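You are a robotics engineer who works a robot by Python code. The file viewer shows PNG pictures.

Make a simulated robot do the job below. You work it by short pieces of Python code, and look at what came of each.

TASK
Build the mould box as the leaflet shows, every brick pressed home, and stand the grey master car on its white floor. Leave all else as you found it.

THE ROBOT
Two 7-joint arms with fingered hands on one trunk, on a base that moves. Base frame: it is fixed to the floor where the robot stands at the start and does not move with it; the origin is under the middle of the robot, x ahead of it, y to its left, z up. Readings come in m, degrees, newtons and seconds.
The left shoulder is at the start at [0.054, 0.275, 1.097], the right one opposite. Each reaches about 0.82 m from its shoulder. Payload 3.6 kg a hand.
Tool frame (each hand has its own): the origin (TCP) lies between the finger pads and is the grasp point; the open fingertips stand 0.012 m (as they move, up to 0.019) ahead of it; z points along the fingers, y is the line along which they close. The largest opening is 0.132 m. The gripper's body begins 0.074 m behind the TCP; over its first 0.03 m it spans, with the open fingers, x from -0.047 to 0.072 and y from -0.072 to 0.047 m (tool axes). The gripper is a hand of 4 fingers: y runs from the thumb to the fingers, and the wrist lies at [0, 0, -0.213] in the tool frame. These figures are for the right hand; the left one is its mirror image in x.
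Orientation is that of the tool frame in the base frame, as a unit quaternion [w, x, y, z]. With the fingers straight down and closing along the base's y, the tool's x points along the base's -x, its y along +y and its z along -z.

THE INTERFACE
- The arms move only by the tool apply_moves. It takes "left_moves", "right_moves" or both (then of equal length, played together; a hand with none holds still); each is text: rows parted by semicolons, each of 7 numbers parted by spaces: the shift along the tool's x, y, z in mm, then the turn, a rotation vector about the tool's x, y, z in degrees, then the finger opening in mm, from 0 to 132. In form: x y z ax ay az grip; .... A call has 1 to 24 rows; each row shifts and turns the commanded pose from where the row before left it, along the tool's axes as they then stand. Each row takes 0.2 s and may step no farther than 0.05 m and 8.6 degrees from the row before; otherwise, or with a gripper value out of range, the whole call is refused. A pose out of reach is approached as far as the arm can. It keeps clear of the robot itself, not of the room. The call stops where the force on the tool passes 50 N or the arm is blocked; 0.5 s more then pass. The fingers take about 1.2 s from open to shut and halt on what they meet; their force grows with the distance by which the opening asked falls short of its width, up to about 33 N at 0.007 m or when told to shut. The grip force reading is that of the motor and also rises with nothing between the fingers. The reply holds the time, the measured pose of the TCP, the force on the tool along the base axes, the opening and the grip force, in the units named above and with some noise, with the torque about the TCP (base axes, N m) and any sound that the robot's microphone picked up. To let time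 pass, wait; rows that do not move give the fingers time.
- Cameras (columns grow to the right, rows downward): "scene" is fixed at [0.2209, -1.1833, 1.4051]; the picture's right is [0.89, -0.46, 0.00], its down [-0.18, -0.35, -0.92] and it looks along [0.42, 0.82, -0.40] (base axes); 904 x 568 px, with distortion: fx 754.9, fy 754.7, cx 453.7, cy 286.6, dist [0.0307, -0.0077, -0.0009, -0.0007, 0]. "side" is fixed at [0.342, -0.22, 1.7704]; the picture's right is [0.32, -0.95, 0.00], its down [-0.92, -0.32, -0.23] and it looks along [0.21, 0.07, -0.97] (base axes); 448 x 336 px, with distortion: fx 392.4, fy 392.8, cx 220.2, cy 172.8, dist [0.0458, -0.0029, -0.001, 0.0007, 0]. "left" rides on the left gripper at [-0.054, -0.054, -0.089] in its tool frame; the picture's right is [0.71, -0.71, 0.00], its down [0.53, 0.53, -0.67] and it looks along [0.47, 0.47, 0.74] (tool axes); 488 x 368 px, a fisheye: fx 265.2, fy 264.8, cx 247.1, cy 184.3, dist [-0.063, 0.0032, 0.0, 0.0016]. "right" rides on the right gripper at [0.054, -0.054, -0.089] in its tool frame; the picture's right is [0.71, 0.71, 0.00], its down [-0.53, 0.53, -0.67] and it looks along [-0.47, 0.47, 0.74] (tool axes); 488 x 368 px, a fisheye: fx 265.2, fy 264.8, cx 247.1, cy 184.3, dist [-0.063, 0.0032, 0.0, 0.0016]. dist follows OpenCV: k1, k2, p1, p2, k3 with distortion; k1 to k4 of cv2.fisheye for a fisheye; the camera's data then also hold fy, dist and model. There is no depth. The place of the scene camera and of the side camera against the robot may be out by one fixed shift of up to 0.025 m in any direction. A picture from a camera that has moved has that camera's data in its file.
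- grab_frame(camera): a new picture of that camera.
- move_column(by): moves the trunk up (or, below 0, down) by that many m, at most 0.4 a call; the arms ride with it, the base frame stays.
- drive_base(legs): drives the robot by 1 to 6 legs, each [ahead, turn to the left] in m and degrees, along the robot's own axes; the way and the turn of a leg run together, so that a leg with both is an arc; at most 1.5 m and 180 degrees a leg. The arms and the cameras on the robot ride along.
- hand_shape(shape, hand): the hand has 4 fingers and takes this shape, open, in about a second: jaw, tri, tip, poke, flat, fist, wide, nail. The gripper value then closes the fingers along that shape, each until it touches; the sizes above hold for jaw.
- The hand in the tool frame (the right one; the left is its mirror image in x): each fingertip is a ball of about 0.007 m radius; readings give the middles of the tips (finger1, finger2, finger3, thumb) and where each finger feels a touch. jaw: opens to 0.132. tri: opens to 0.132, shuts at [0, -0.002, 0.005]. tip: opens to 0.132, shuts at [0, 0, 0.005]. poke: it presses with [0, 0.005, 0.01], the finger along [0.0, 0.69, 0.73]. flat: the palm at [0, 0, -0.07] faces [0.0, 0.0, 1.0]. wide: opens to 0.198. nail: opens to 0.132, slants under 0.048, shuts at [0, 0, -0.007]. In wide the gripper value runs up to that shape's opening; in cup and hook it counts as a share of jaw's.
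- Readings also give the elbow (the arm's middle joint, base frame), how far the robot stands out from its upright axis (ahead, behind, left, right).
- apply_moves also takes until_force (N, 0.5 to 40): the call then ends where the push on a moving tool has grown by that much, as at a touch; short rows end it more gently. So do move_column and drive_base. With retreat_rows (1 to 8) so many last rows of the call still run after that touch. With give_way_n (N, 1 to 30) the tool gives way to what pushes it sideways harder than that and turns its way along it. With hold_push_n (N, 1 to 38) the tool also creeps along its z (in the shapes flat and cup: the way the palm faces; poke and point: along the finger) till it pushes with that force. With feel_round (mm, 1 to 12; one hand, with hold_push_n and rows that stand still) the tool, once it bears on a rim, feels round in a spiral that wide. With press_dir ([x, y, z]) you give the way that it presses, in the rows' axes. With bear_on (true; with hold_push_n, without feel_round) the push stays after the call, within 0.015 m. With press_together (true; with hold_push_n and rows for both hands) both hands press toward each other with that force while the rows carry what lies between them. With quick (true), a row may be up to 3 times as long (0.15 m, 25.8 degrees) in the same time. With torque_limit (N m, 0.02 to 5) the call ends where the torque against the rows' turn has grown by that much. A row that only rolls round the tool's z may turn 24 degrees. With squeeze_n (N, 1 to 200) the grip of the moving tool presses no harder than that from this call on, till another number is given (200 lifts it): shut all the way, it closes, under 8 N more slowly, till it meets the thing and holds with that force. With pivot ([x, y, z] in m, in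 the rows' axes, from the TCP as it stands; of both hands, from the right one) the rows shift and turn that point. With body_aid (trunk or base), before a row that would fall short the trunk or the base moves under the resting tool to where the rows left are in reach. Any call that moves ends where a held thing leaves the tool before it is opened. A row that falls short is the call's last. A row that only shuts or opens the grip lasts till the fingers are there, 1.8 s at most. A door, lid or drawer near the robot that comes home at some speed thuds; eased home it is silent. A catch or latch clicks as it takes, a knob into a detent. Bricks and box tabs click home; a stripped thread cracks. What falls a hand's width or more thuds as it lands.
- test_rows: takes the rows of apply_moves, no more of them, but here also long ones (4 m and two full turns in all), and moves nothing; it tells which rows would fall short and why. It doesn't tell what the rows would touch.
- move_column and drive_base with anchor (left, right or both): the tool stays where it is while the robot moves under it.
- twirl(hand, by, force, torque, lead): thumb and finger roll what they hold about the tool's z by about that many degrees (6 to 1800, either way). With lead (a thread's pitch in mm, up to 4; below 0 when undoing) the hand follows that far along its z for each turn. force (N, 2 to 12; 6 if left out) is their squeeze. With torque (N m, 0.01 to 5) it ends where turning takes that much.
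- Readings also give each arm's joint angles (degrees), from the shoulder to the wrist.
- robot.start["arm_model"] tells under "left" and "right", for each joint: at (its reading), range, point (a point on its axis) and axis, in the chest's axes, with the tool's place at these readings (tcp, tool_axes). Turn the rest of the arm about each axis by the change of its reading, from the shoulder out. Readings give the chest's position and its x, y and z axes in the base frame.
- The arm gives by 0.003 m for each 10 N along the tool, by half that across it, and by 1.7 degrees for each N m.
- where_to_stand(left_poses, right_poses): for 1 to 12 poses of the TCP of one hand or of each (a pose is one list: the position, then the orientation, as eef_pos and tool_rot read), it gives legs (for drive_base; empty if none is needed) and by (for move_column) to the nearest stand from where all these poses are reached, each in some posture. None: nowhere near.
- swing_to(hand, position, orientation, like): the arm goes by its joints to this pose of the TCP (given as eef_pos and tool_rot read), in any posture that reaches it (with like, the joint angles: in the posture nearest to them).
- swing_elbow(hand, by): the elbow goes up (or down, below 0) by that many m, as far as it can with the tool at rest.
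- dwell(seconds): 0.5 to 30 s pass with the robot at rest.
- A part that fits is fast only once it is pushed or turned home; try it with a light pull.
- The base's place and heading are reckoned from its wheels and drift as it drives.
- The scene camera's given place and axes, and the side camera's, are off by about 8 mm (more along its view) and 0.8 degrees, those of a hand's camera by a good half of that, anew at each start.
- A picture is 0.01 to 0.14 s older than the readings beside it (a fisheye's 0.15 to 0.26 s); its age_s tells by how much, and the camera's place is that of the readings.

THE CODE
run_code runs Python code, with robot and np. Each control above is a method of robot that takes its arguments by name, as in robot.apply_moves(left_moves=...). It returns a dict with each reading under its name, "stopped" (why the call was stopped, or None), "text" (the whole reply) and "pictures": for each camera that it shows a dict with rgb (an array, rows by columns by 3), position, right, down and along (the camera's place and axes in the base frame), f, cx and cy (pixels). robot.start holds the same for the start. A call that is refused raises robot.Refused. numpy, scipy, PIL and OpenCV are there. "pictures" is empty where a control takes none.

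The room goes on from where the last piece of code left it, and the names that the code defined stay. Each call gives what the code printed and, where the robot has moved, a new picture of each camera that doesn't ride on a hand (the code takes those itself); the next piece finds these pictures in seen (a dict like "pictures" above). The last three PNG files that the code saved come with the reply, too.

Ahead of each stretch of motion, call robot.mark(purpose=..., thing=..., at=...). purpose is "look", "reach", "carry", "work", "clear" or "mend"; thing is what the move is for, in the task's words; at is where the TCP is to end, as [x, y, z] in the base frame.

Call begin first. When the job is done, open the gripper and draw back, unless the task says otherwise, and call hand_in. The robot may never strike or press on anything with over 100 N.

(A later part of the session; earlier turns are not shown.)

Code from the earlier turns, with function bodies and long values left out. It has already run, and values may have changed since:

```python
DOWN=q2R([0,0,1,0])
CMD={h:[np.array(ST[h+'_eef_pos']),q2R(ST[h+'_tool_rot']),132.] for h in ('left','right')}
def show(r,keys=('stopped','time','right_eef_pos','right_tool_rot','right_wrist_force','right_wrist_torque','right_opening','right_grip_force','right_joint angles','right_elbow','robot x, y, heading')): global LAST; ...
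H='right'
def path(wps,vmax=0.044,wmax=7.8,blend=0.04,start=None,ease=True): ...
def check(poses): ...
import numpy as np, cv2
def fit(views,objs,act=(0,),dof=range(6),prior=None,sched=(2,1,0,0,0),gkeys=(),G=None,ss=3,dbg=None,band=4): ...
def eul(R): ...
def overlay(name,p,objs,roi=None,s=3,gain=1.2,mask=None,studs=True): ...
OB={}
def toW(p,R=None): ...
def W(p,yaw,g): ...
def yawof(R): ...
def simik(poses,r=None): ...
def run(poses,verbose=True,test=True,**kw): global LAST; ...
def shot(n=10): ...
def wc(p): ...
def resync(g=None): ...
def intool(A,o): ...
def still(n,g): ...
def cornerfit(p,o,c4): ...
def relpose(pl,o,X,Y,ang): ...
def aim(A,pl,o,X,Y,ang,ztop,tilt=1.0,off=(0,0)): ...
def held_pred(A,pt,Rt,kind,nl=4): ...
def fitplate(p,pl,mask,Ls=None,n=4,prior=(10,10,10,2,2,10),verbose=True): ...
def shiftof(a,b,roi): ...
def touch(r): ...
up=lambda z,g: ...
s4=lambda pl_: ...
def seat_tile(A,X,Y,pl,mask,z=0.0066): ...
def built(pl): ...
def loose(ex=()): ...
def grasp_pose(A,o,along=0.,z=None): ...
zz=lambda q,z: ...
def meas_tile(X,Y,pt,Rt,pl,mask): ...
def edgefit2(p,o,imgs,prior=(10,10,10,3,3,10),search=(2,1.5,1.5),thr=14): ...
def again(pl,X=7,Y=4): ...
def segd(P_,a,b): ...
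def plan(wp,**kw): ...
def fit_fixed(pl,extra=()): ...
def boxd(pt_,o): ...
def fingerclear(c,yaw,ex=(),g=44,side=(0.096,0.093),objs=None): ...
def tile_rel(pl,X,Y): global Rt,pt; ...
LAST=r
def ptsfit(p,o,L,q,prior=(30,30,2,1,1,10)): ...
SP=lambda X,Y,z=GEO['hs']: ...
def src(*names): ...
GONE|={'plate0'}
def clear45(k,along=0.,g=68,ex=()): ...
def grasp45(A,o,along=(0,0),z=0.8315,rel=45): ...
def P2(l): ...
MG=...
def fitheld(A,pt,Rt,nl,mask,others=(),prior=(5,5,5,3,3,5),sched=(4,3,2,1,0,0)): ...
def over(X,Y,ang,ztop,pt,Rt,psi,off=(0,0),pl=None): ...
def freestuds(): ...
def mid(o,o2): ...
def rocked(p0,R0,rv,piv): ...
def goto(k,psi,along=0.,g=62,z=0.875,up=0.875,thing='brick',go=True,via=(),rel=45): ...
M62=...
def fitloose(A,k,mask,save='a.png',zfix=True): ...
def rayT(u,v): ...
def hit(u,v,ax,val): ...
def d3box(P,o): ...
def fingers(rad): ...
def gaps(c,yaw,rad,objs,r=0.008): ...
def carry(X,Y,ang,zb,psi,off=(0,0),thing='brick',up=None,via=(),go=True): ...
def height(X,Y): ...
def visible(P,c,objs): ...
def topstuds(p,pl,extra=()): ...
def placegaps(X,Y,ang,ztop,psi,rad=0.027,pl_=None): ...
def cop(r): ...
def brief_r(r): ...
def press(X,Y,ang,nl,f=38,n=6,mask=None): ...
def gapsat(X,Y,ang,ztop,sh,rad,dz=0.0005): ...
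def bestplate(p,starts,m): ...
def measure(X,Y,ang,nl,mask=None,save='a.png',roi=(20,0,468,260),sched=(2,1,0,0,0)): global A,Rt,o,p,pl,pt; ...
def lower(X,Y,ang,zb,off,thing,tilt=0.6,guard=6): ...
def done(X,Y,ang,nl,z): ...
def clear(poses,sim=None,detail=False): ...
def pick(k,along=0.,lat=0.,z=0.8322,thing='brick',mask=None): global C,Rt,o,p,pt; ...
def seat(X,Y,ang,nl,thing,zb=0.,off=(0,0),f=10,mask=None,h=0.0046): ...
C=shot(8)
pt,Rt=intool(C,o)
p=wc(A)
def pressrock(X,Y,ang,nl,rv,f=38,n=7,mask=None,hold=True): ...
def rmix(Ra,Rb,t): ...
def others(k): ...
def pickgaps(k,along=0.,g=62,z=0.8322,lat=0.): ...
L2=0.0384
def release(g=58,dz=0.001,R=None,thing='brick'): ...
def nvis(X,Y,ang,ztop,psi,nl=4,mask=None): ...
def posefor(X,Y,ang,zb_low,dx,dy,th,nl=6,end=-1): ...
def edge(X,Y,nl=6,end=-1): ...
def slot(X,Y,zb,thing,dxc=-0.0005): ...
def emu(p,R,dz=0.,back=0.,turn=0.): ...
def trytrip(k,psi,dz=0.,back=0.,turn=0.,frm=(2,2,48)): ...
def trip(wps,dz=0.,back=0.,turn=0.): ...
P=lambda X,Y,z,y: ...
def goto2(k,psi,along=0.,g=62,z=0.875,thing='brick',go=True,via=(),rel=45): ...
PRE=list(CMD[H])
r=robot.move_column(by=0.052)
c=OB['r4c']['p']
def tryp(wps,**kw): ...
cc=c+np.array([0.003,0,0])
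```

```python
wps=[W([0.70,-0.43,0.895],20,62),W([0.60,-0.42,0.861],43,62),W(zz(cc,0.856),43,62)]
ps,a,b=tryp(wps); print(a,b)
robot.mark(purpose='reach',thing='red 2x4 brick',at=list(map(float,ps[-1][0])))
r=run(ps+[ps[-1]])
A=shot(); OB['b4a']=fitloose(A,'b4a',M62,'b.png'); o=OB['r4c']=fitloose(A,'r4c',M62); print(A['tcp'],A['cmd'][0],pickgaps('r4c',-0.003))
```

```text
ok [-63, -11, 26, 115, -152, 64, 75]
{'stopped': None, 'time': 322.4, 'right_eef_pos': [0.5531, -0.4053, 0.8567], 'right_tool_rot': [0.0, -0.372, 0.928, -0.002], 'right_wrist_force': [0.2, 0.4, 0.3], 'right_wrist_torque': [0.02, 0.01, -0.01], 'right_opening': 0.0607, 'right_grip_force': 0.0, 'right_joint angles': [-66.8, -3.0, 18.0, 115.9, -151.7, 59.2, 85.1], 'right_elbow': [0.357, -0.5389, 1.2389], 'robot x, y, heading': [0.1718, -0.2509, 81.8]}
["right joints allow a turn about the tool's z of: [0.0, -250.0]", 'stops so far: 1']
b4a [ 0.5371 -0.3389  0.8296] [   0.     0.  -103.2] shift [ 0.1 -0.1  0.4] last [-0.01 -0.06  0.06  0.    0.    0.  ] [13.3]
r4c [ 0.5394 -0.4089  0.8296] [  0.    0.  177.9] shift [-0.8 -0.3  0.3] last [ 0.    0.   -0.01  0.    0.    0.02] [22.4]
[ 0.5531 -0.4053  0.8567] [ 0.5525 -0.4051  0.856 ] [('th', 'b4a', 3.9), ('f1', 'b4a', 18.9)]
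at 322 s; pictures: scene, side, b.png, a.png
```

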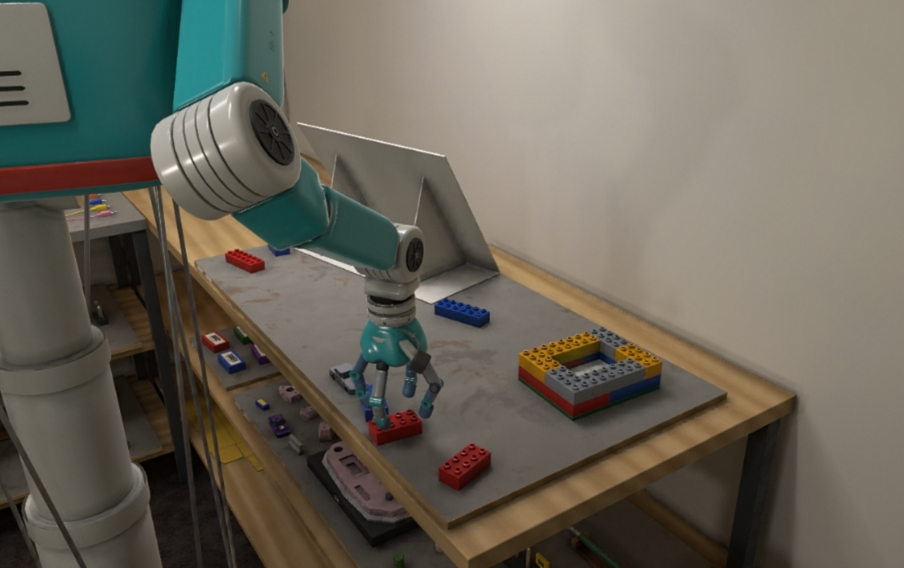

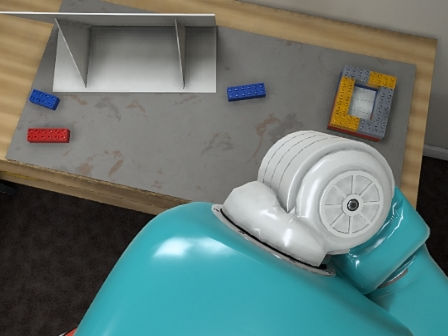

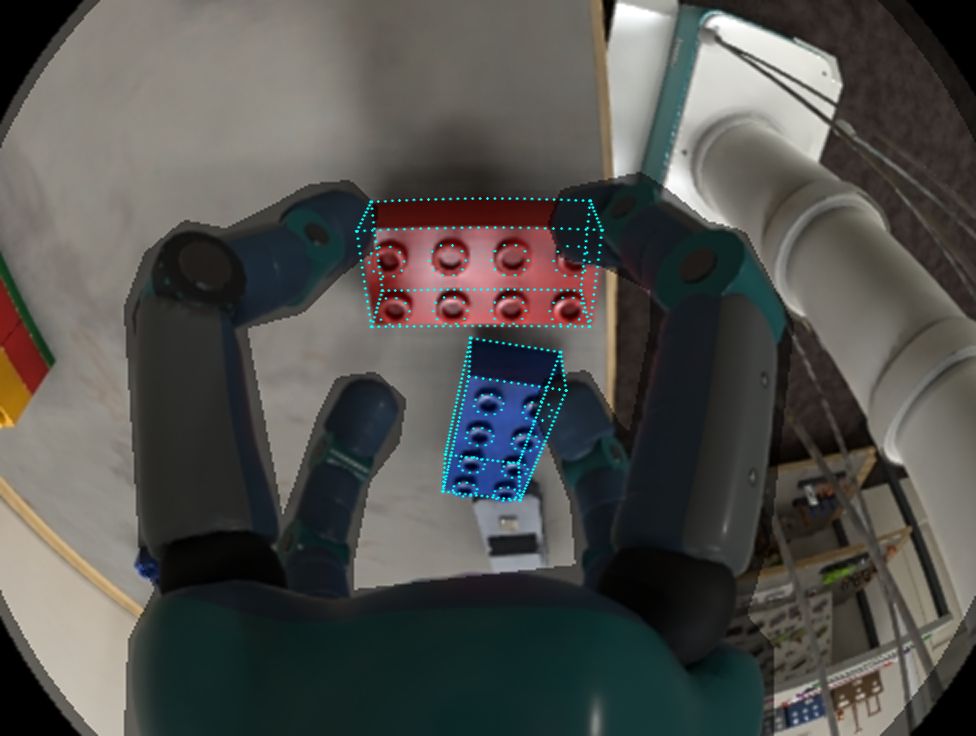

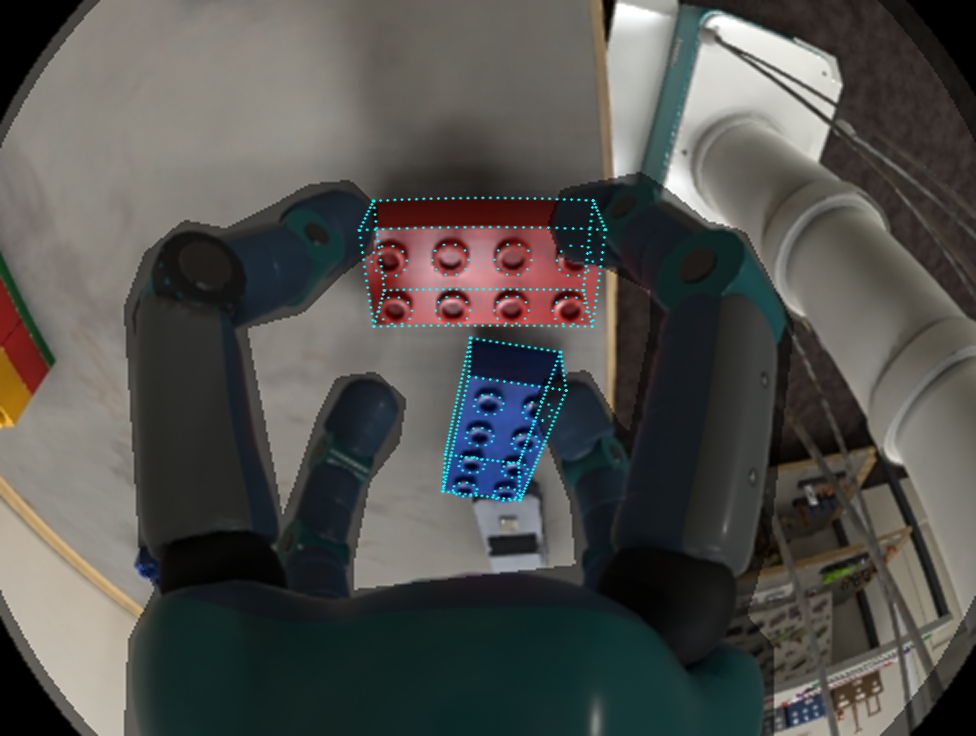

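```python
L3=0.0576
def pick(k,along=0.,lat=0.,z=0.8317,thing='brick',mask=None):
    global pt,Rt,o,C,p
    mask=MG if mask is None else mask
    o=OB[k]; q,R=grasp45(A,o,o['R'].apply([along,lat,0])[:2],z); p0,_,g=CMD[H]
    robot.mark(purpose='reach',thing=thing,at=list(map(float,q)))
    zs=[p0[2]-0.016,z+0.012,z+0.003,z] if p0[2]>z+0.035 else [p0[2]-0.006,z+0.009,z+0.002,z]
    r=run([(zz(q,z_),R,g) for z_ in zs],verbose=False); print(r['stopped'],r['right_eef_pos'],r['right_wrist_force'],touch(r))
    if r['short'] or r['right_wrist_force'][2]>3: print('touched on the way down',r['text']); return False
    r=run(still(1,0),verbose=False); print(r['right_opening'],r['right_grip_force'],r['right_wrist_force'],r['right_fingertips'],touch(r))
    C=shot(8); p=wc(C); _,Rt=intool(C,o); ax=Rt.apply([1,0,0]); ax[2]=0; best=None
    for s in (0,0.002,-0.002):
        pt_=np.r_[(-ax*(along+s))[:2]+[-0.0002,0.0002],z-0.8312]; o_=held_pred(C,pt_,Rt,'brick',o['nl'])
        os_,inf=fit([(p,mask)],[o_],act=(0,),dof=(0,1,5),sched=(4,3,2,1,0))
        os_,inf=fit([(p,mask)],os_,act=(0,),prior=(3,3,3,1,1,3),sched=(1,0,0,0))
        if best is None or inf['err'][0]<best[1]['err'][0]-0.2: best=(os_[0],inf)
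        if np.abs(inf['last'][:3]).max()<0.1: break
    o=best[0]; pt,Rt=intool(C,o); print('held',np.round(pt*1e3,1),np.round(best[1]['last'],2),best[1]['err']); GONE.add(k)
    overlay('a.png',p,[o],roi=(100,60,380,240),s=3,mask=mask)
    return r['right_opening']>0.038 and r['right_grip_force']>25 and abs(pt[2]-0.001)<0.003
def carrylow(X,Y,ang,zb,psi,off=(0,0),thing='brick',up=0.914,out=(0.07,0,0.02),via=(),go=True):
    q,R=over(X,Y,ang,zb+0.0192,pt,Rt,psi,off); p0,R0,_=CMD[H]; first=(p0+[0,0,0.01],R0,0)
    ps=[first]+path([(p0+[0,0,0.018],R0,0),(p0+out,R0,0)]+list(via)+[(zz(q,up),R,0),(q,R,0)],blend=0.018,vmax=0.04,start=first); sim=simik(ps); Qs=np.array([s[0] for s in sim])
    print(len(ps),'rows;',check(ps),'; joints',np.round(Qs.min(0)),np.round(Qs.max(0)),'end',np.round(Qs[-1]),'yaw',round(yawof(R),1))
    print([np.round(toW(x[0]),3).tolist() for x in ps])
    if go:
        robot.mark(purpose='carry',thing=thing,at=list(map(float,q))); r=run(ps+[ps[-1]]); print(r['right_fingertips'],touch(r))
    return ps
if pick('r4c',-0.003,0.0005,thing='red 2x4 brick',mask=MG):
    pl=OB['plate']; ps=carrylow(2,7,0,L2+0.012,48,thing='red 2x4 brick',up=0.90,via=[W([0.70,-0.395,0.90],46,0)],go=False)
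```

```text
None [0.5519, -0.4078, 0.8322] [-0.1, -0.4, 0.2] []
0.044 32.9 [0.3, -0.9, -1.2] [[0.0267, -0.0004, 0.0039], [0.0006, 0.0269, 0.0053], [-0.0286, 0.0, 0.0046], [-0.0003, -0.0268, 0.0045]] ['right_touch: [[0.0261, 0.0033, 0.0102], [0.0033, 0.0259, 0.0094], [-0.0268, -0.0024, 0.0072], [-0.0019, -0.0244, 0.0043]]']
held [3.5 3.6 0.7] [ 0.   -0.02  0.03 -0.07 -0.01 -0.01] [16.4]
9 rows; every row is in reach ; joints [ -63.   -8.   23.   89. -152.   60.   72.] [ -45.   27.   40.  113. -130.   76.   80.] end [ -45.   27.   39.   89. -130.   74.   72.] yaw 49.2
[[0.543, -0.41, 0.842], [0.558, -0.41, 0.85], [0.597, -0.411, 0.851], [0.633, -0.407, 0.863], [0.668, -0.401, 0.882], [0.703, -0.395, 0.898], [0.742, -0.391, 0.9], [0.781, -0.387, 0.899], [0.792, -0.386, 0.887]]
at 325 s; pictures: scene, side, a.png
```

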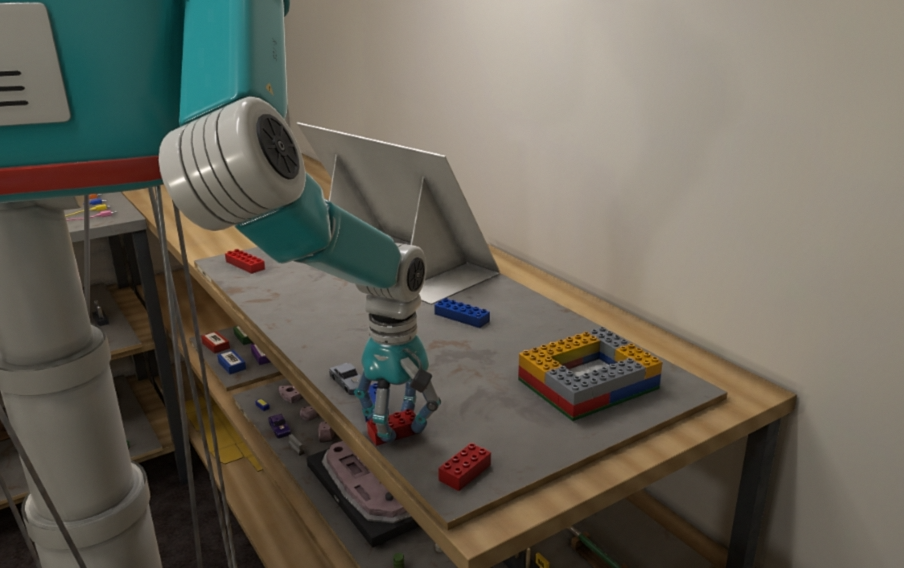

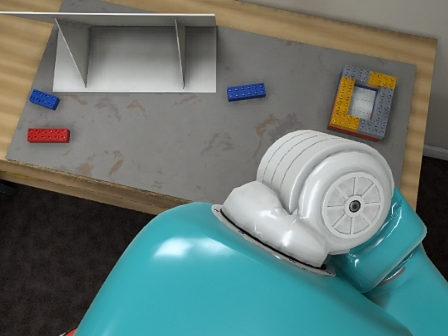

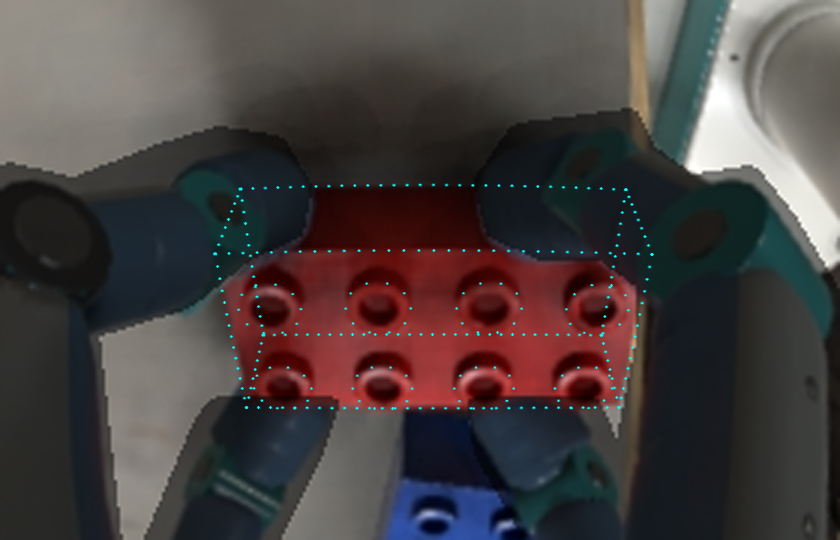

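```python
ps=carrylow(2,7,0,L2+0.012,48,thing='red 2x4 brick',up=0.90,via=[W([0.70,-0.395,0.90],46,0)])
measure(2,7,0,4,mask=MG,save='b.png',roi=(0,0,488,300))
```

```text
9 rows; every row is in reach ; joints [ -63.   -8.   23.   89. -152.   60.   72.] [ -45.   27.   40.  113. -130.   76.   80.] end [ -45.   27.   39.   89. -130.   74.   72.] yaw 49.2
[[0.543, -0.41, 0.842], [0.558, -0.41, 0.85], [0.597, -0.411, 0.851], [0.633, -0.407, 0.863], [0.668, -0.401, 0.882], [0.703, -0.395, 0.898], [0.742, -0.391, 0.9], [0.781, -0.387, 0.899], [0.792, -0.386, 0.887]]
{'stopped': None, 'time': 327.1, 'right_eef_pos': [0.8009, -0.3794, 0.888], 'right_tool_rot': [-0.003, -0.414, 0.91, 0.001], 'right_wrist_force': [-0.6, 0.2, 0.0], 'right_wrist_torque': [-0.02, 0.01, -0.01], 'right_opening': 0.0438, 'right_grip_force': 32.6, 'right_joint angles': [-47.1, 30.1, 35.5, 89.0, -126.4, 71.1, 75.1], 'right_elbow': [0.5695, -0.5113, 1.2127], 'robot x, y, heading': [0.1718, -0.251, 81.8]}
["right joints allow a turn about the tool's z of: [130.0, -260.0]", 'stops so far: 1']
[[0.0267, -0.0004, 0.0039], [-0.0002, 0.0272, 0.0037], [-0.0286, 0.0, 0.0046], [-0.0003, -0.0268, 0.0045]] ['right_touch: [[0.0262, 0.0029, 0.01], [0.0033, 0.0259, 0.0099], [-0.0263, -0.0028, 0.0071], [-0.0026, -0.0236, 0.0039]]']
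plate [ 0.8371 -0.4305  0.8172] [-0.19 -0.14  2.61] n 19 med 0.14 | held [3.2 4.2 1.1] err [19.7]
rel [ 0.09 -0.38 69.49 -1.28 -0.33  0.21] [ 0.13 -0.27 69.69 -1.11  0.12  0.7 ] 7 0.08
at 327 s; pictures: scene, side, b.png
```

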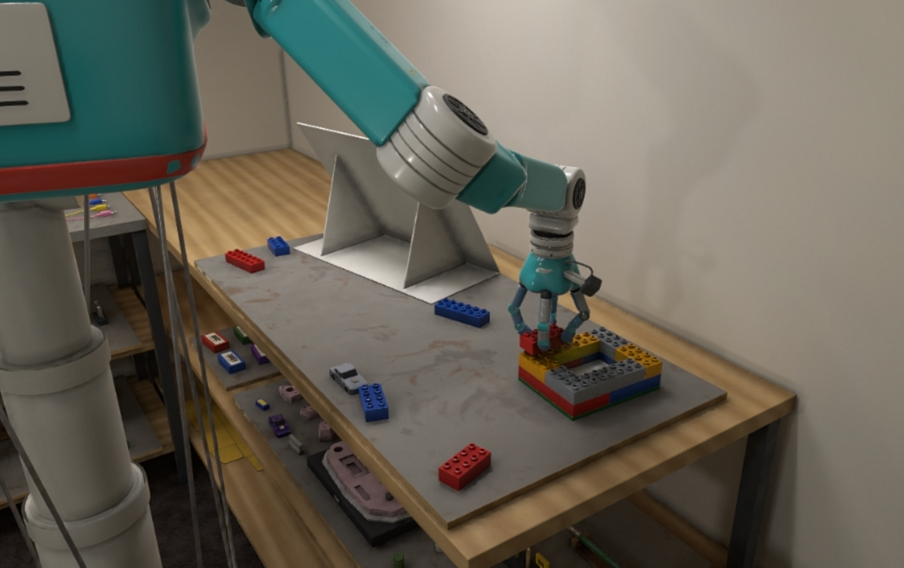

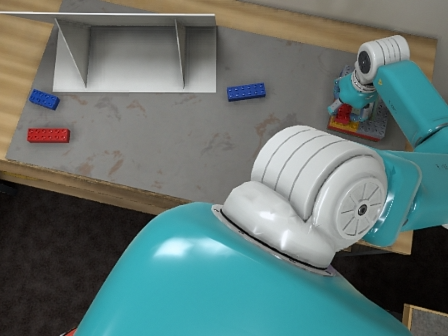

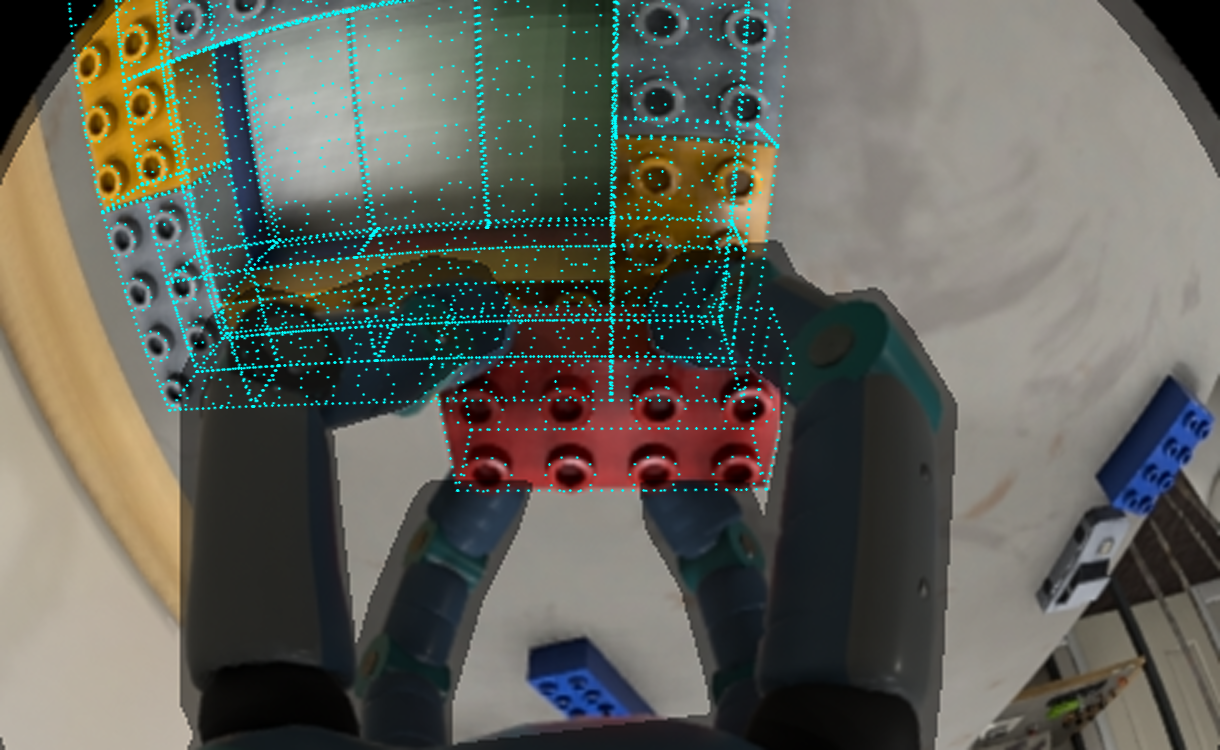

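```python
def finish(X,Y,ang,nl,zb,thing,mask,rv_,f=35,n=6,off=(0,0)):
    global PRE
    top=(zb+0.0192)*1e3; d,rv=relpose(pl,o,X,Y,ang)
    if LAST['short'] or np.abs(d[:2]).max()>2.4 or not(top+3.6<d[2]<top+9) or LAST['right_wrist_force'][2]>2: print('check first'); return False
    h=0.005 if d[2]<top+6.8 else (d[2]-top)*1e-3
    seat(X,Y,ang,nl,thing,zb=zb,mask=mask,h=h,f=11,off=off)
    d,rv=relpose(pl,o,X,Y,ang); PRE=list(CMD[H])
    if np.abs(d[:2]).max()<0.65 and d[2]<top+3.7:
        ok=pressrock(X,Y,ang,nl,np.array(rv_),f=f,n=n,mask=mask); d,rv=relpose(pl,o,X,Y,ang); return ok and abs(d[2]-top+0.3)<1.1
    print('not centred'); return False
r=lower(2,7,0,L2+0.0056,(0,0),'red 2x4 brick')
measure(2,7,0,4,mask=MG,save=None)
ok=finish(2,7,0,4,L2,'red 2x4 brick',MG,[0,0.1,0]); print(ok)
```

```text
None [0.8008, -0.3784, 0.8809] cmd [ 0.8009 -0.3787  0.8807] [-0.1, -0.2, 0.5] [-0.02, 0.01, 0.02]
plate [ 0.836  -0.4293  0.8157] [-0.17  0.04  2.71] n 20 med 0.12 | held [3.2 4.2 1.2] err [19.5]
rel [ 0.07 -0.49 64.5  -0.94 -0.63  0.18] [ 0.08 -0.41 64.74 -0.58 -0.15  0.62] 7 0.08
None t 329.6 [0.8009, -0.3783, 0.879] cmd [ 0.8001 -0.3781  0.8745] F [-1.0, -1.7, 11.2] T [-0.02, 0.15, 0.04] cop [-17.1  -1. ] brick at [-5.3  0.4] []
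plate [ 0.8356 -0.4295  0.8172] [-0.16  0.07  2.77] n 18 med 0.12 | held [3.3 4.1 0.9] err [20.0]
rel [-0.05 -0.11 60.62 -0.59 -0.38 -0.28] [-0.04 -0.02 60.84 -0.2   0.15  0.21] 7 0.03
None t 331.1 [0.8011, -0.3777, 0.8749] cmd [ 0.8001 -0.3778  0.8596] F [-4.7, -2.6, 35.4] T [0.08, 0.25, 0.04] cop [-4.9  3.4] brick at [-5.3  0.3] ['heard: click']
[[0.0267, -0.0004, 0.0039], [-0.0002, 0.0272, 0.0037], [-0.028, -0.0001, 0.0041], [-0.0003, -0.0268, 0.0045]] ['right_touch: [[0.0248, 0.0032, 0.01], [0.0028, 0.0256, 0.0099], [-0.0266, -0.003, 0.0071], [-0.0024, -0.0238, 0.0042]]']
plate [ 0.8381 -0.4296  0.8169] [-0.13  0.02  2.73] n 18 med 0.12 | held [ 3.4  4.3 -0.2] err [19.6]
rel [ 0.06 -0.07 57.28 -0.36  0.05 -0.08] [ 0.07 -0.14 57.69 -0.35  0.01 -0.02] 6 0.12
True
at 331 s; pictures: scene, side, a.png
```

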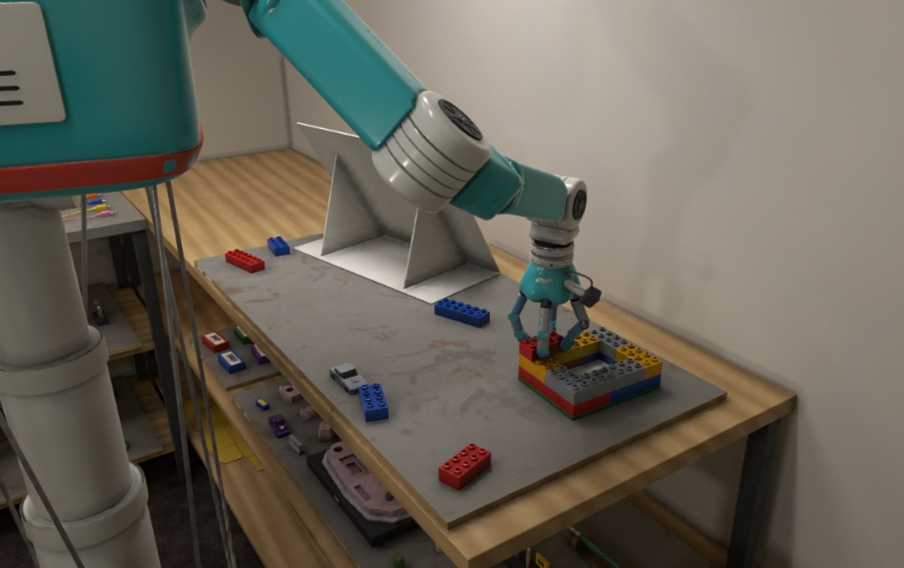

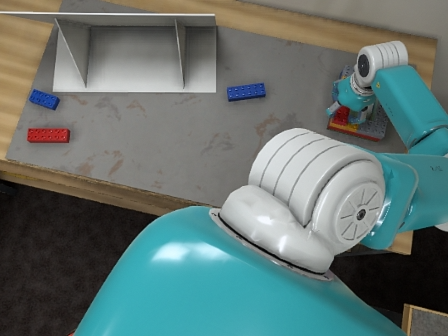

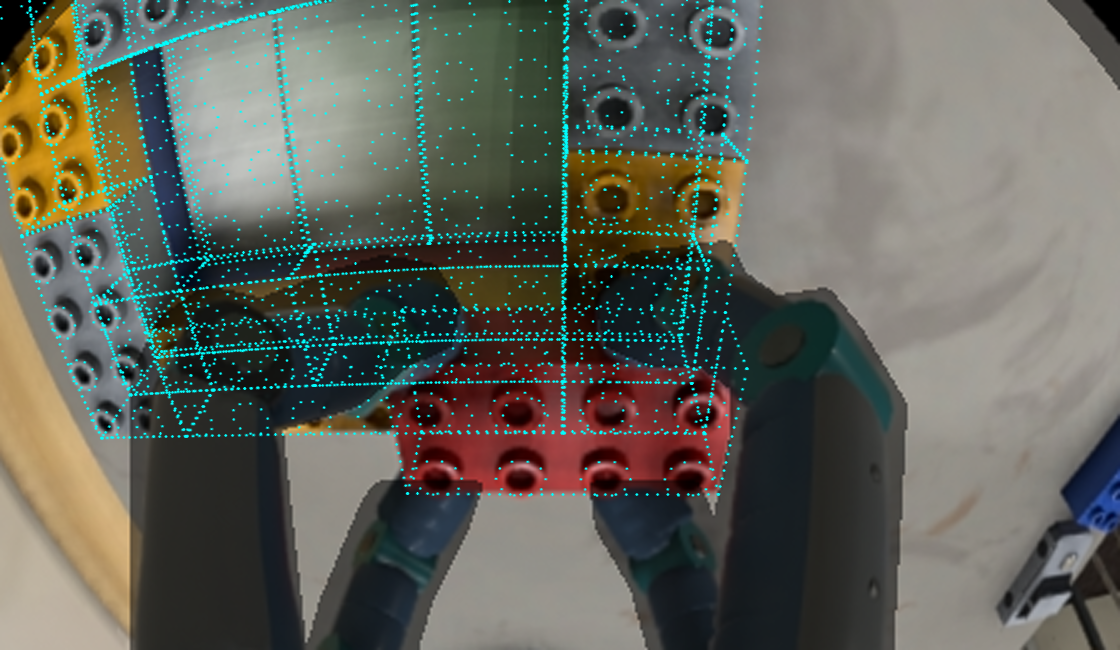

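```python
done(2,7,0,4,L3); r=release(thing='red 2x4 brick',R=rmix(CMD[H][1],PRE[1],0.5))
ps=goto('b6a',-18,0.,up=0.915,go=False); c=check(ps+[(zz(ps[-1][0],0.8317),ps[-1][1],62)]); q7=simik(ps)[-1][0][6]; print(c,q7,len(nvis(7,7,0,L3+0.005,48,6)),len(nvis(7,7,0,L3+0.005,138,6)))
if c=='every row is in reach' and q7<160:
    ps=goto('b6a',-18,0.,up=0.915,thing='blue 2x6 brick')
    A=shot(); o=OB['b6a']=fitloose(A,'b6a',M62,'b.png'); print(A['tcp'],A['cmd'][0])
```

```text
released None [0.8016, -0.3783, 0.8771] [0.2, 0.3, -0.1] 0.0579 [[0.0365, -0.0001, 0.0052], [-0.0003, 0.0368, 0.005], [-0.037, 0.0003, 0.0063], [-0.0002, -0.0357, 0.0049]] [] []
12 rows; every row is in reach ; stand [(0.032, 'fore', 11), (0.039, 'hand', 11), (0.08, 'f2', 10)] ; joints [ -49.   22.   33.   88. -154.   71.   75.] [ -13.   31.   37.   97. -125.   92.  155.] end [ -13.   22.   33.   88. -154.   90.  155.]
every row is in reach 154.74838597191268 20 24
12 rows; every row is in reach ; stand [(0.032, 'fore', 11), (0.039, 'hand', 11), (0.08, 'f2', 10)] ; joints [ -49.   22.   33.   88. -154.   71.   75.] [ -13.   31.   37.   97. -125.   92.  155.] end [ -13.   22.   33.   88. -154.   90.  155.]
{'stopped': None, 'time': 335.7, 'right_eef_pos': [0.7842, -0.14, 0.8751], 'right_tool_rot': [0.0, 0.153, 0.988, -0.001], 'right_wrist_force': [-0.7, 0.7, 0.1], 'right_wrist_torque': [0.01, -0.04, -0.01], 'right_opening': 0.0611, 'right_grip_force': 0.1, 'right_joint angles': [-13.4, 22.4, 33.0, 88.9, -153.8, 90.1, 154.7], 'right_elbow': [0.5787, -0.3402, 1.1113], 'robot x, y, heading': [0.1718, -0.251, 81.8]}
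["right joints allow a turn about the tool's z of: [20.0, -360.0]", 'stops so far: 1']
[[0.0367, 0.0, 0.0049], [0.0003, 0.0384, 0.0059], [-0.0371, 0.0001, 0.0055], [-0.0004, -0.0367, 0.004]]
b6a [ 0.7776 -0.1465  0.8303] [  0.    0.  -63.7] shift [-0.6 -0.4  0.7] last [-0.13 -0.08  0.26  0.    0.   -0.01] [14.1]
[ 0.7842 -0.14    0.8751] [ 0.784  -0.1396  0.875 ]
at 336 s; pictures: scene, side, b.png
```

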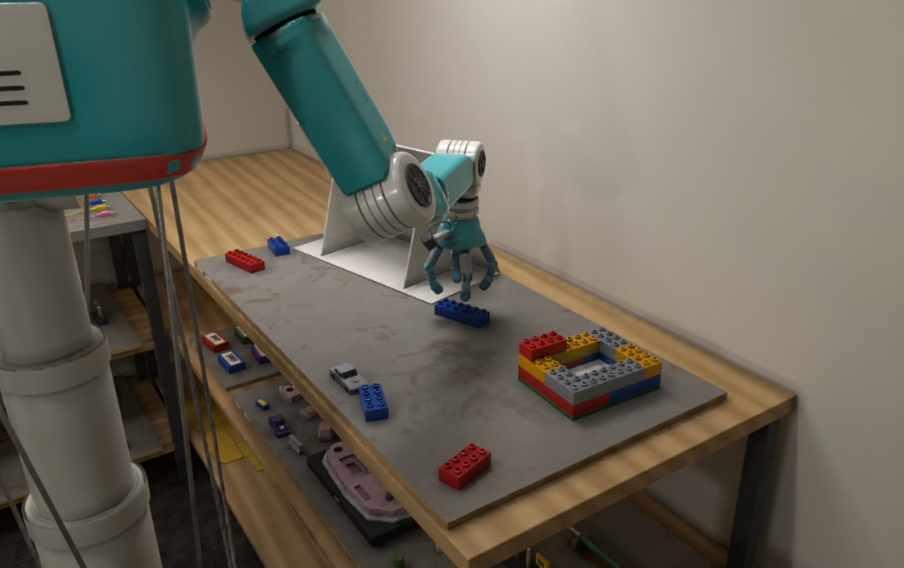

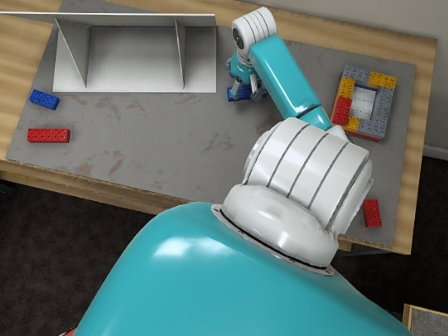

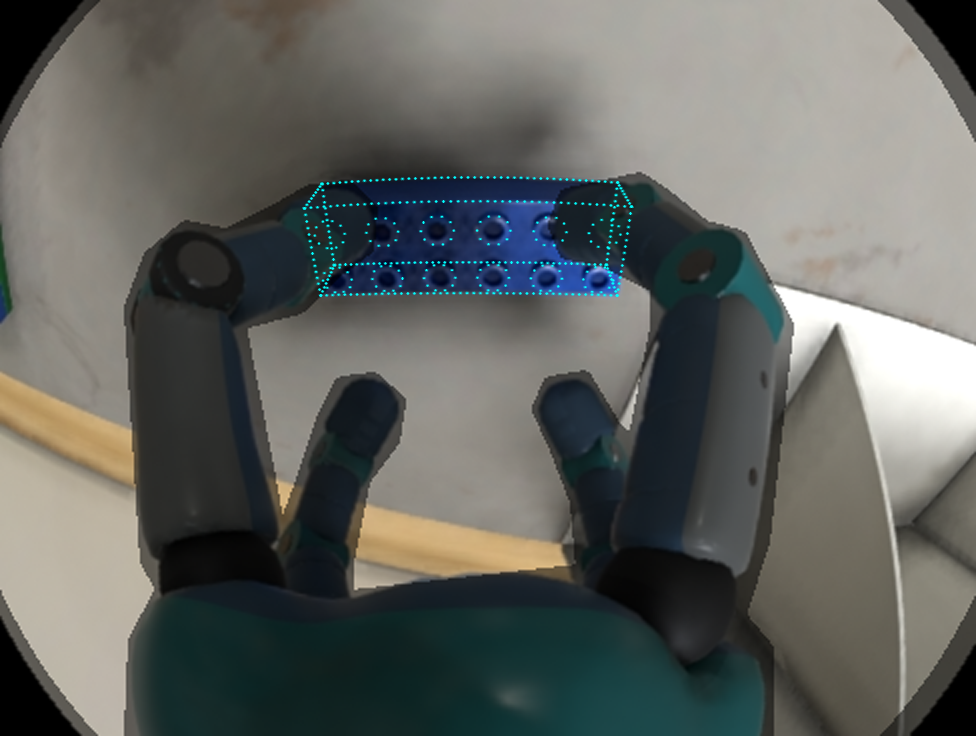

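```python
print(clear([(zz(CMD[H][0],z_),CMD[H][1],62) for z_ in (0.86,0.845,0.8317)]))
if pick('b6a',0.,thing='blue 2x6 brick',mask=MG):
    pl=OB['plate']; ps=carrylow(7,7,0,L3+0.009,48,off=(0.0015,0),thing='blue 2x6 brick',up=0.915,out=(0.008,-0.04,0.05),via=[W([0.83,-0.27,0.915],20,0)])
    measure(7,7,0,6,mask=MG,save='b.png',roi=(0,0,488,300))
```

```text
[(0.031, 'fore', 0), (0.039, 'hand', 0), (0.091, 'f2', 0)]
None [0.7847, -0.1417, 0.8304] [-0.4, -0.1, 0.7] []
0.0444 32.9 [0.4, -0.1, -0.7] [[0.0279, 0.0001, 0.0036], [0.0004, 0.0261, 0.005], [-0.0273, -0.0004, 0.0044], [0.0002, -0.0269, 0.0041]] ['right_touch: [[0.0268, 0.0035, 0.01], [0.0036, 0.0246, 0.0098], [-0.0251, -0.0032, 0.0071], [-0.0021, -0.0247, 0.0034]]']
held [0.5 0.7 0. ] [ 0.03  0.01  0.01 -0.02  0.04  0.08] [13.9]
13 rows; every row is in reach ; joints [ -40.   22.   32.   72. -155.   73.   68.] [ -12.   40.   39.   91. -122.   89.  153.] end [ -39.   40.   38.   72. -122.   73.   68.] yaw 48.4
[[0.778, -0.148, 0.842], [0.78, -0.158, 0.856], [0.785, -0.185, 0.878], [0.793, -0.203, 0.888], [0.802, -0.218, 0.894], [0.81, -0.233, 0.9], [0.818, -0.249, 0.906], [0.827, -0.264, 0.912], [0.836, -0.287, 0.915], [0.847, -0.316, 0.915], [0.857, -0.345, 0.915], [0.868, -0.373, 0.913], [0.87, -0.38, 0.903]]
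{'stopped': None, 'time': 341.2, 'right_eef_pos': [0.8787, -0.3716, 0.9036], 'right_tool_rot': [0.001, -0.41, 0.912, -0.003], 'right_wrist_force': [0.8, 0.1, -0.5], 'right_wrist_torque': [-0.01, -0.01, 0.03], 'right_opening': 0.0446, 'right_grip_force': 33.5, 'right_joint angles': [-39.3, 39.7, 38.3, 72.4, -122.1, 72.7, 68.3], 'right_elbow': [0.6287, -0.4704, 1.2148], 'robot x, y, heading': [0.1718, -0.2509, 81.8]}
["right joints allow a turn about the tool's z of: [130.0, -240.0]", 'stops so far: 1']
[[0.0266, -0.0002, 0.0038], [0.0005, 0.027, 0.0047], [-0.0273, -0.0004, 0.0044], [0.0003, -0.0262, 0.0037]] ['right_touch: [[0.0258, 0.0043, 0.0098], [0.0031, 0.0249, 0.0106], [-0.0253, -0.0034, 0.0067], [-0.0026, -0.0246, 0.0045]]']
plate [ 0.8363 -0.4293  0.8171] [-0.21 -0.08  2.63] n 23 med 0.14 | held [ 0.5  0.9 -0.4] err [18.0]
rel [ 3.46 -0.25 84.91 -1.71 -0.38  0.18] [ 3.46 -0.09 85.04 -1.53 -1.08 -0.19] 7 0.16
at 341 s; pictures: scene, side, a.png, b.png
```

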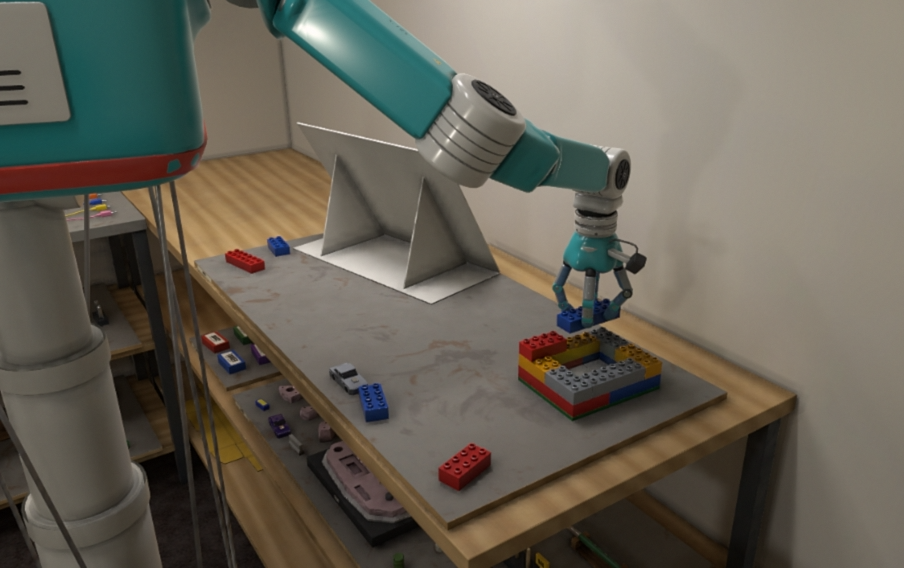

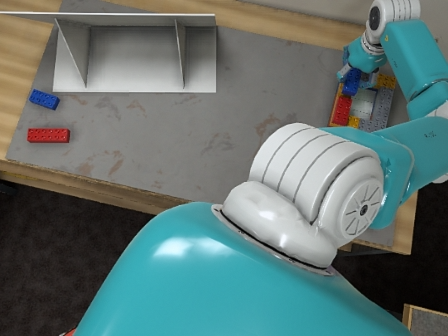

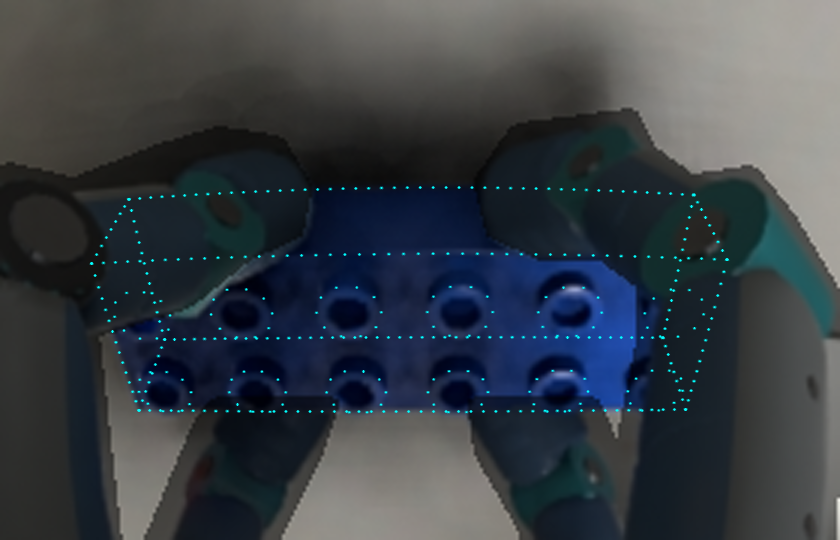

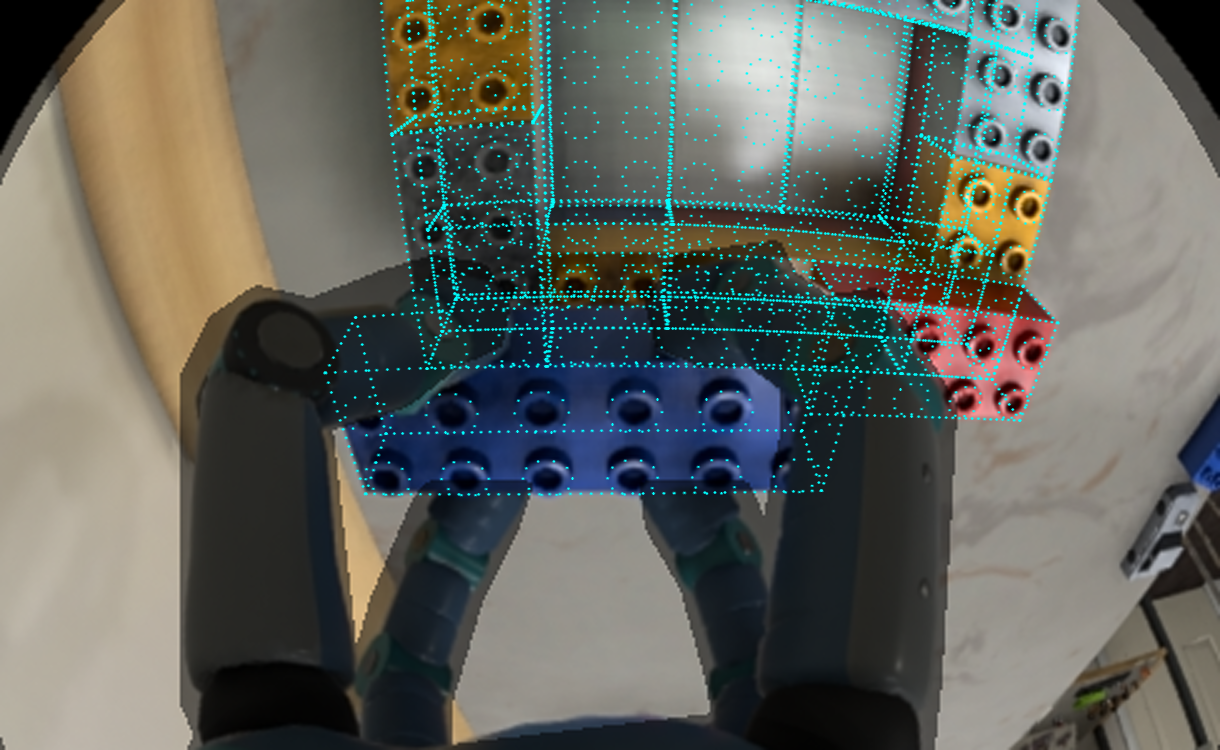

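```python
r=lower(7,7,0,L2+0.0056,(0.0012,0),'blue 2x6 brick',tilt=0.7)
measure(7,7,0,6,mask=MG,save=None)
ok=finish(7,7,0,6,L2,'blue 2x6 brick',MG,[0,0.7,0],f=38,n=7); print(ok)
```

```text
None [0.8765, -0.3718, 0.8806] cmd [ 0.8767 -0.3724  0.8808] [-0.8, 0.4, -0.2] [0.03, -0.02, -0.02]
plate [ 0.8367 -0.4284  0.8157] [-0.38 -0.06  2.61] n 20 med 0.16 | held [ 0.6  0.8 -0.5] err [18.4]
rel [ 0.52  0.28 64.56 -0.41  0.33  0.16] [ 0.51  0.36 64.77 -0.06 -0.26 -0.13] 7 0.15
None t 344.2 [0.8753, -0.3725, 0.8786] cmd [ 0.876  -0.3722  0.8727] F [-2.6, -1.4, 9.6] T [0.0, 0.08, -0.01] cop [-6.6  2.2] brick at [-1.   0.1] []
plate [ 0.8368 -0.4291  0.819 ] [-0.31  0.11  2.68] n 20 med 0.13 | held [ 0.5  1.  -0.5] err [18.2]
rel [ 0.09 -0.01 60.57 -0.45  0.24  0.17] [ 0.07  0.15 60.67 -0.18 -0.45 -0.21] 7 0.18
None t 345.8 [0.8767, -0.3728, 0.8736] cmd [ 0.8759 -0.372   0.8559] F [-5.5, -4.2, 37.9] T [0.04, 0.29, -0.06] cop [-5.6  2.6] brick at [-1.   0.3] ['heard: click']
[[0.0284, 0.0, 0.004], [0.0005, 0.027, 0.0047], [-0.0274, 0.0005, 0.0039], [0.0003, -0.0262, 0.0037]] ['right_touch: [[0.0254, 0.0046, 0.0099], [0.0027, 0.0248, 0.0099], [-0.0251, -0.0031, 0.0069], [-0.0022, -0.0243, 0.004]]']
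plate [ 0.838  -0.4288  0.8171] [-0.38  0.07  2.6 ] n 20 med 0.19 | held [ 0.5  1.1 -1.1] err [17.9]
rel [ 0.1   0.19 57.19 -0.42  0.33  0.11] [ 0.08  0.16 57.56  0.03  0.02  0.17] 7 0.17
True
at 346 s; pictures: scene, side, a.png
```

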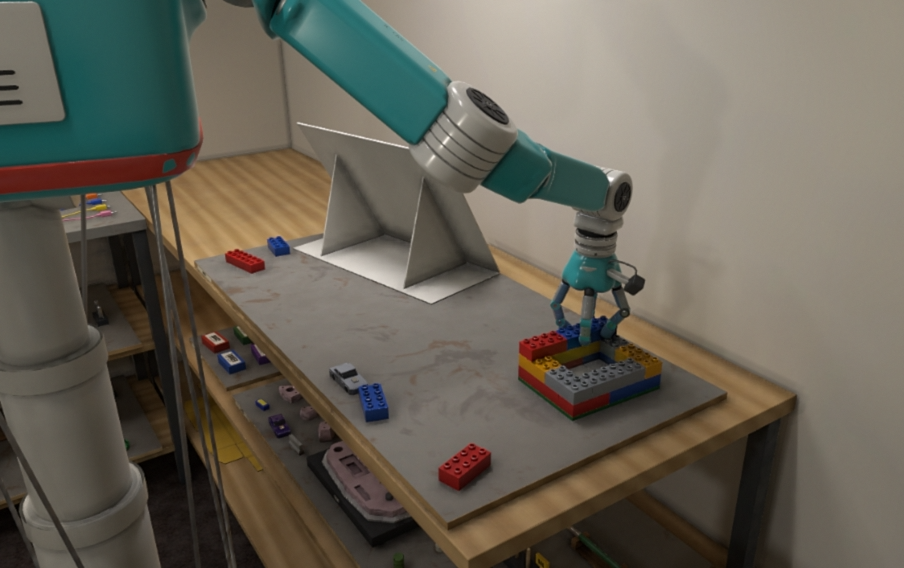

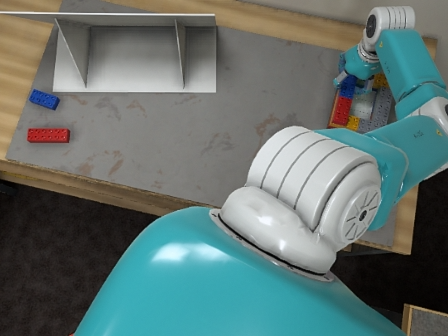

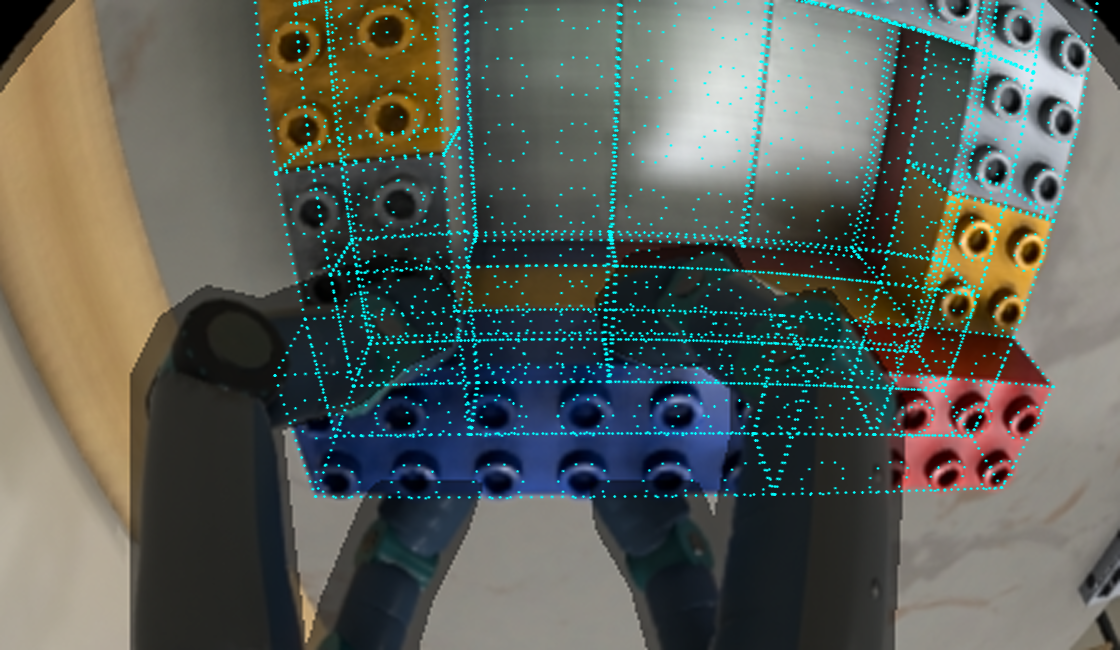

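```python
done(7,7,0,6,L3); r=release(thing='blue 2x6 brick',R=rmix(CMD[H][1],PRE[1],0.5))
for al in (0,0.004,0.006,0.008,-0.006): print(al,pickgaps('b4a',al))
print(OB['b4a']['p'],eul(OB['b4a']['R']),OB['car']['p'],eul(OB['car']['R']))
```

```text
released None [0.8757, -0.3715, 0.8753] [0.4, -0.3, -0.7] 0.0581 [[0.0359, -0.0006, 0.0049], [0.0004, 0.0363, 0.0045], [-0.0358, 0.0002, 0.005], [0.0008, -0.035, 0.0057]] [] []
0 [('f1', 'car', -3.1), ('f2', 'car', 22.5)]
0.004 [('f1', 'car', 0.4), ('f2', 'car', 24.9)]
0.006 [('f1', 'car', 2.3), ('f2', 'car', 26.2)]
0.008 [('f1', 'car', 4.1), ('f2', 'car', 27.6)]
-0.006 [('f1', 'car', -8.1), ('f2', 'car', 19.5)]
[ 0.5371 -0.3389  0.8296] [   0.        0.     -103.2415] [ 0.529  -0.2585  0.83  ] [ 0.  0. 96.]
at 347 s; pictures: scene, side
```

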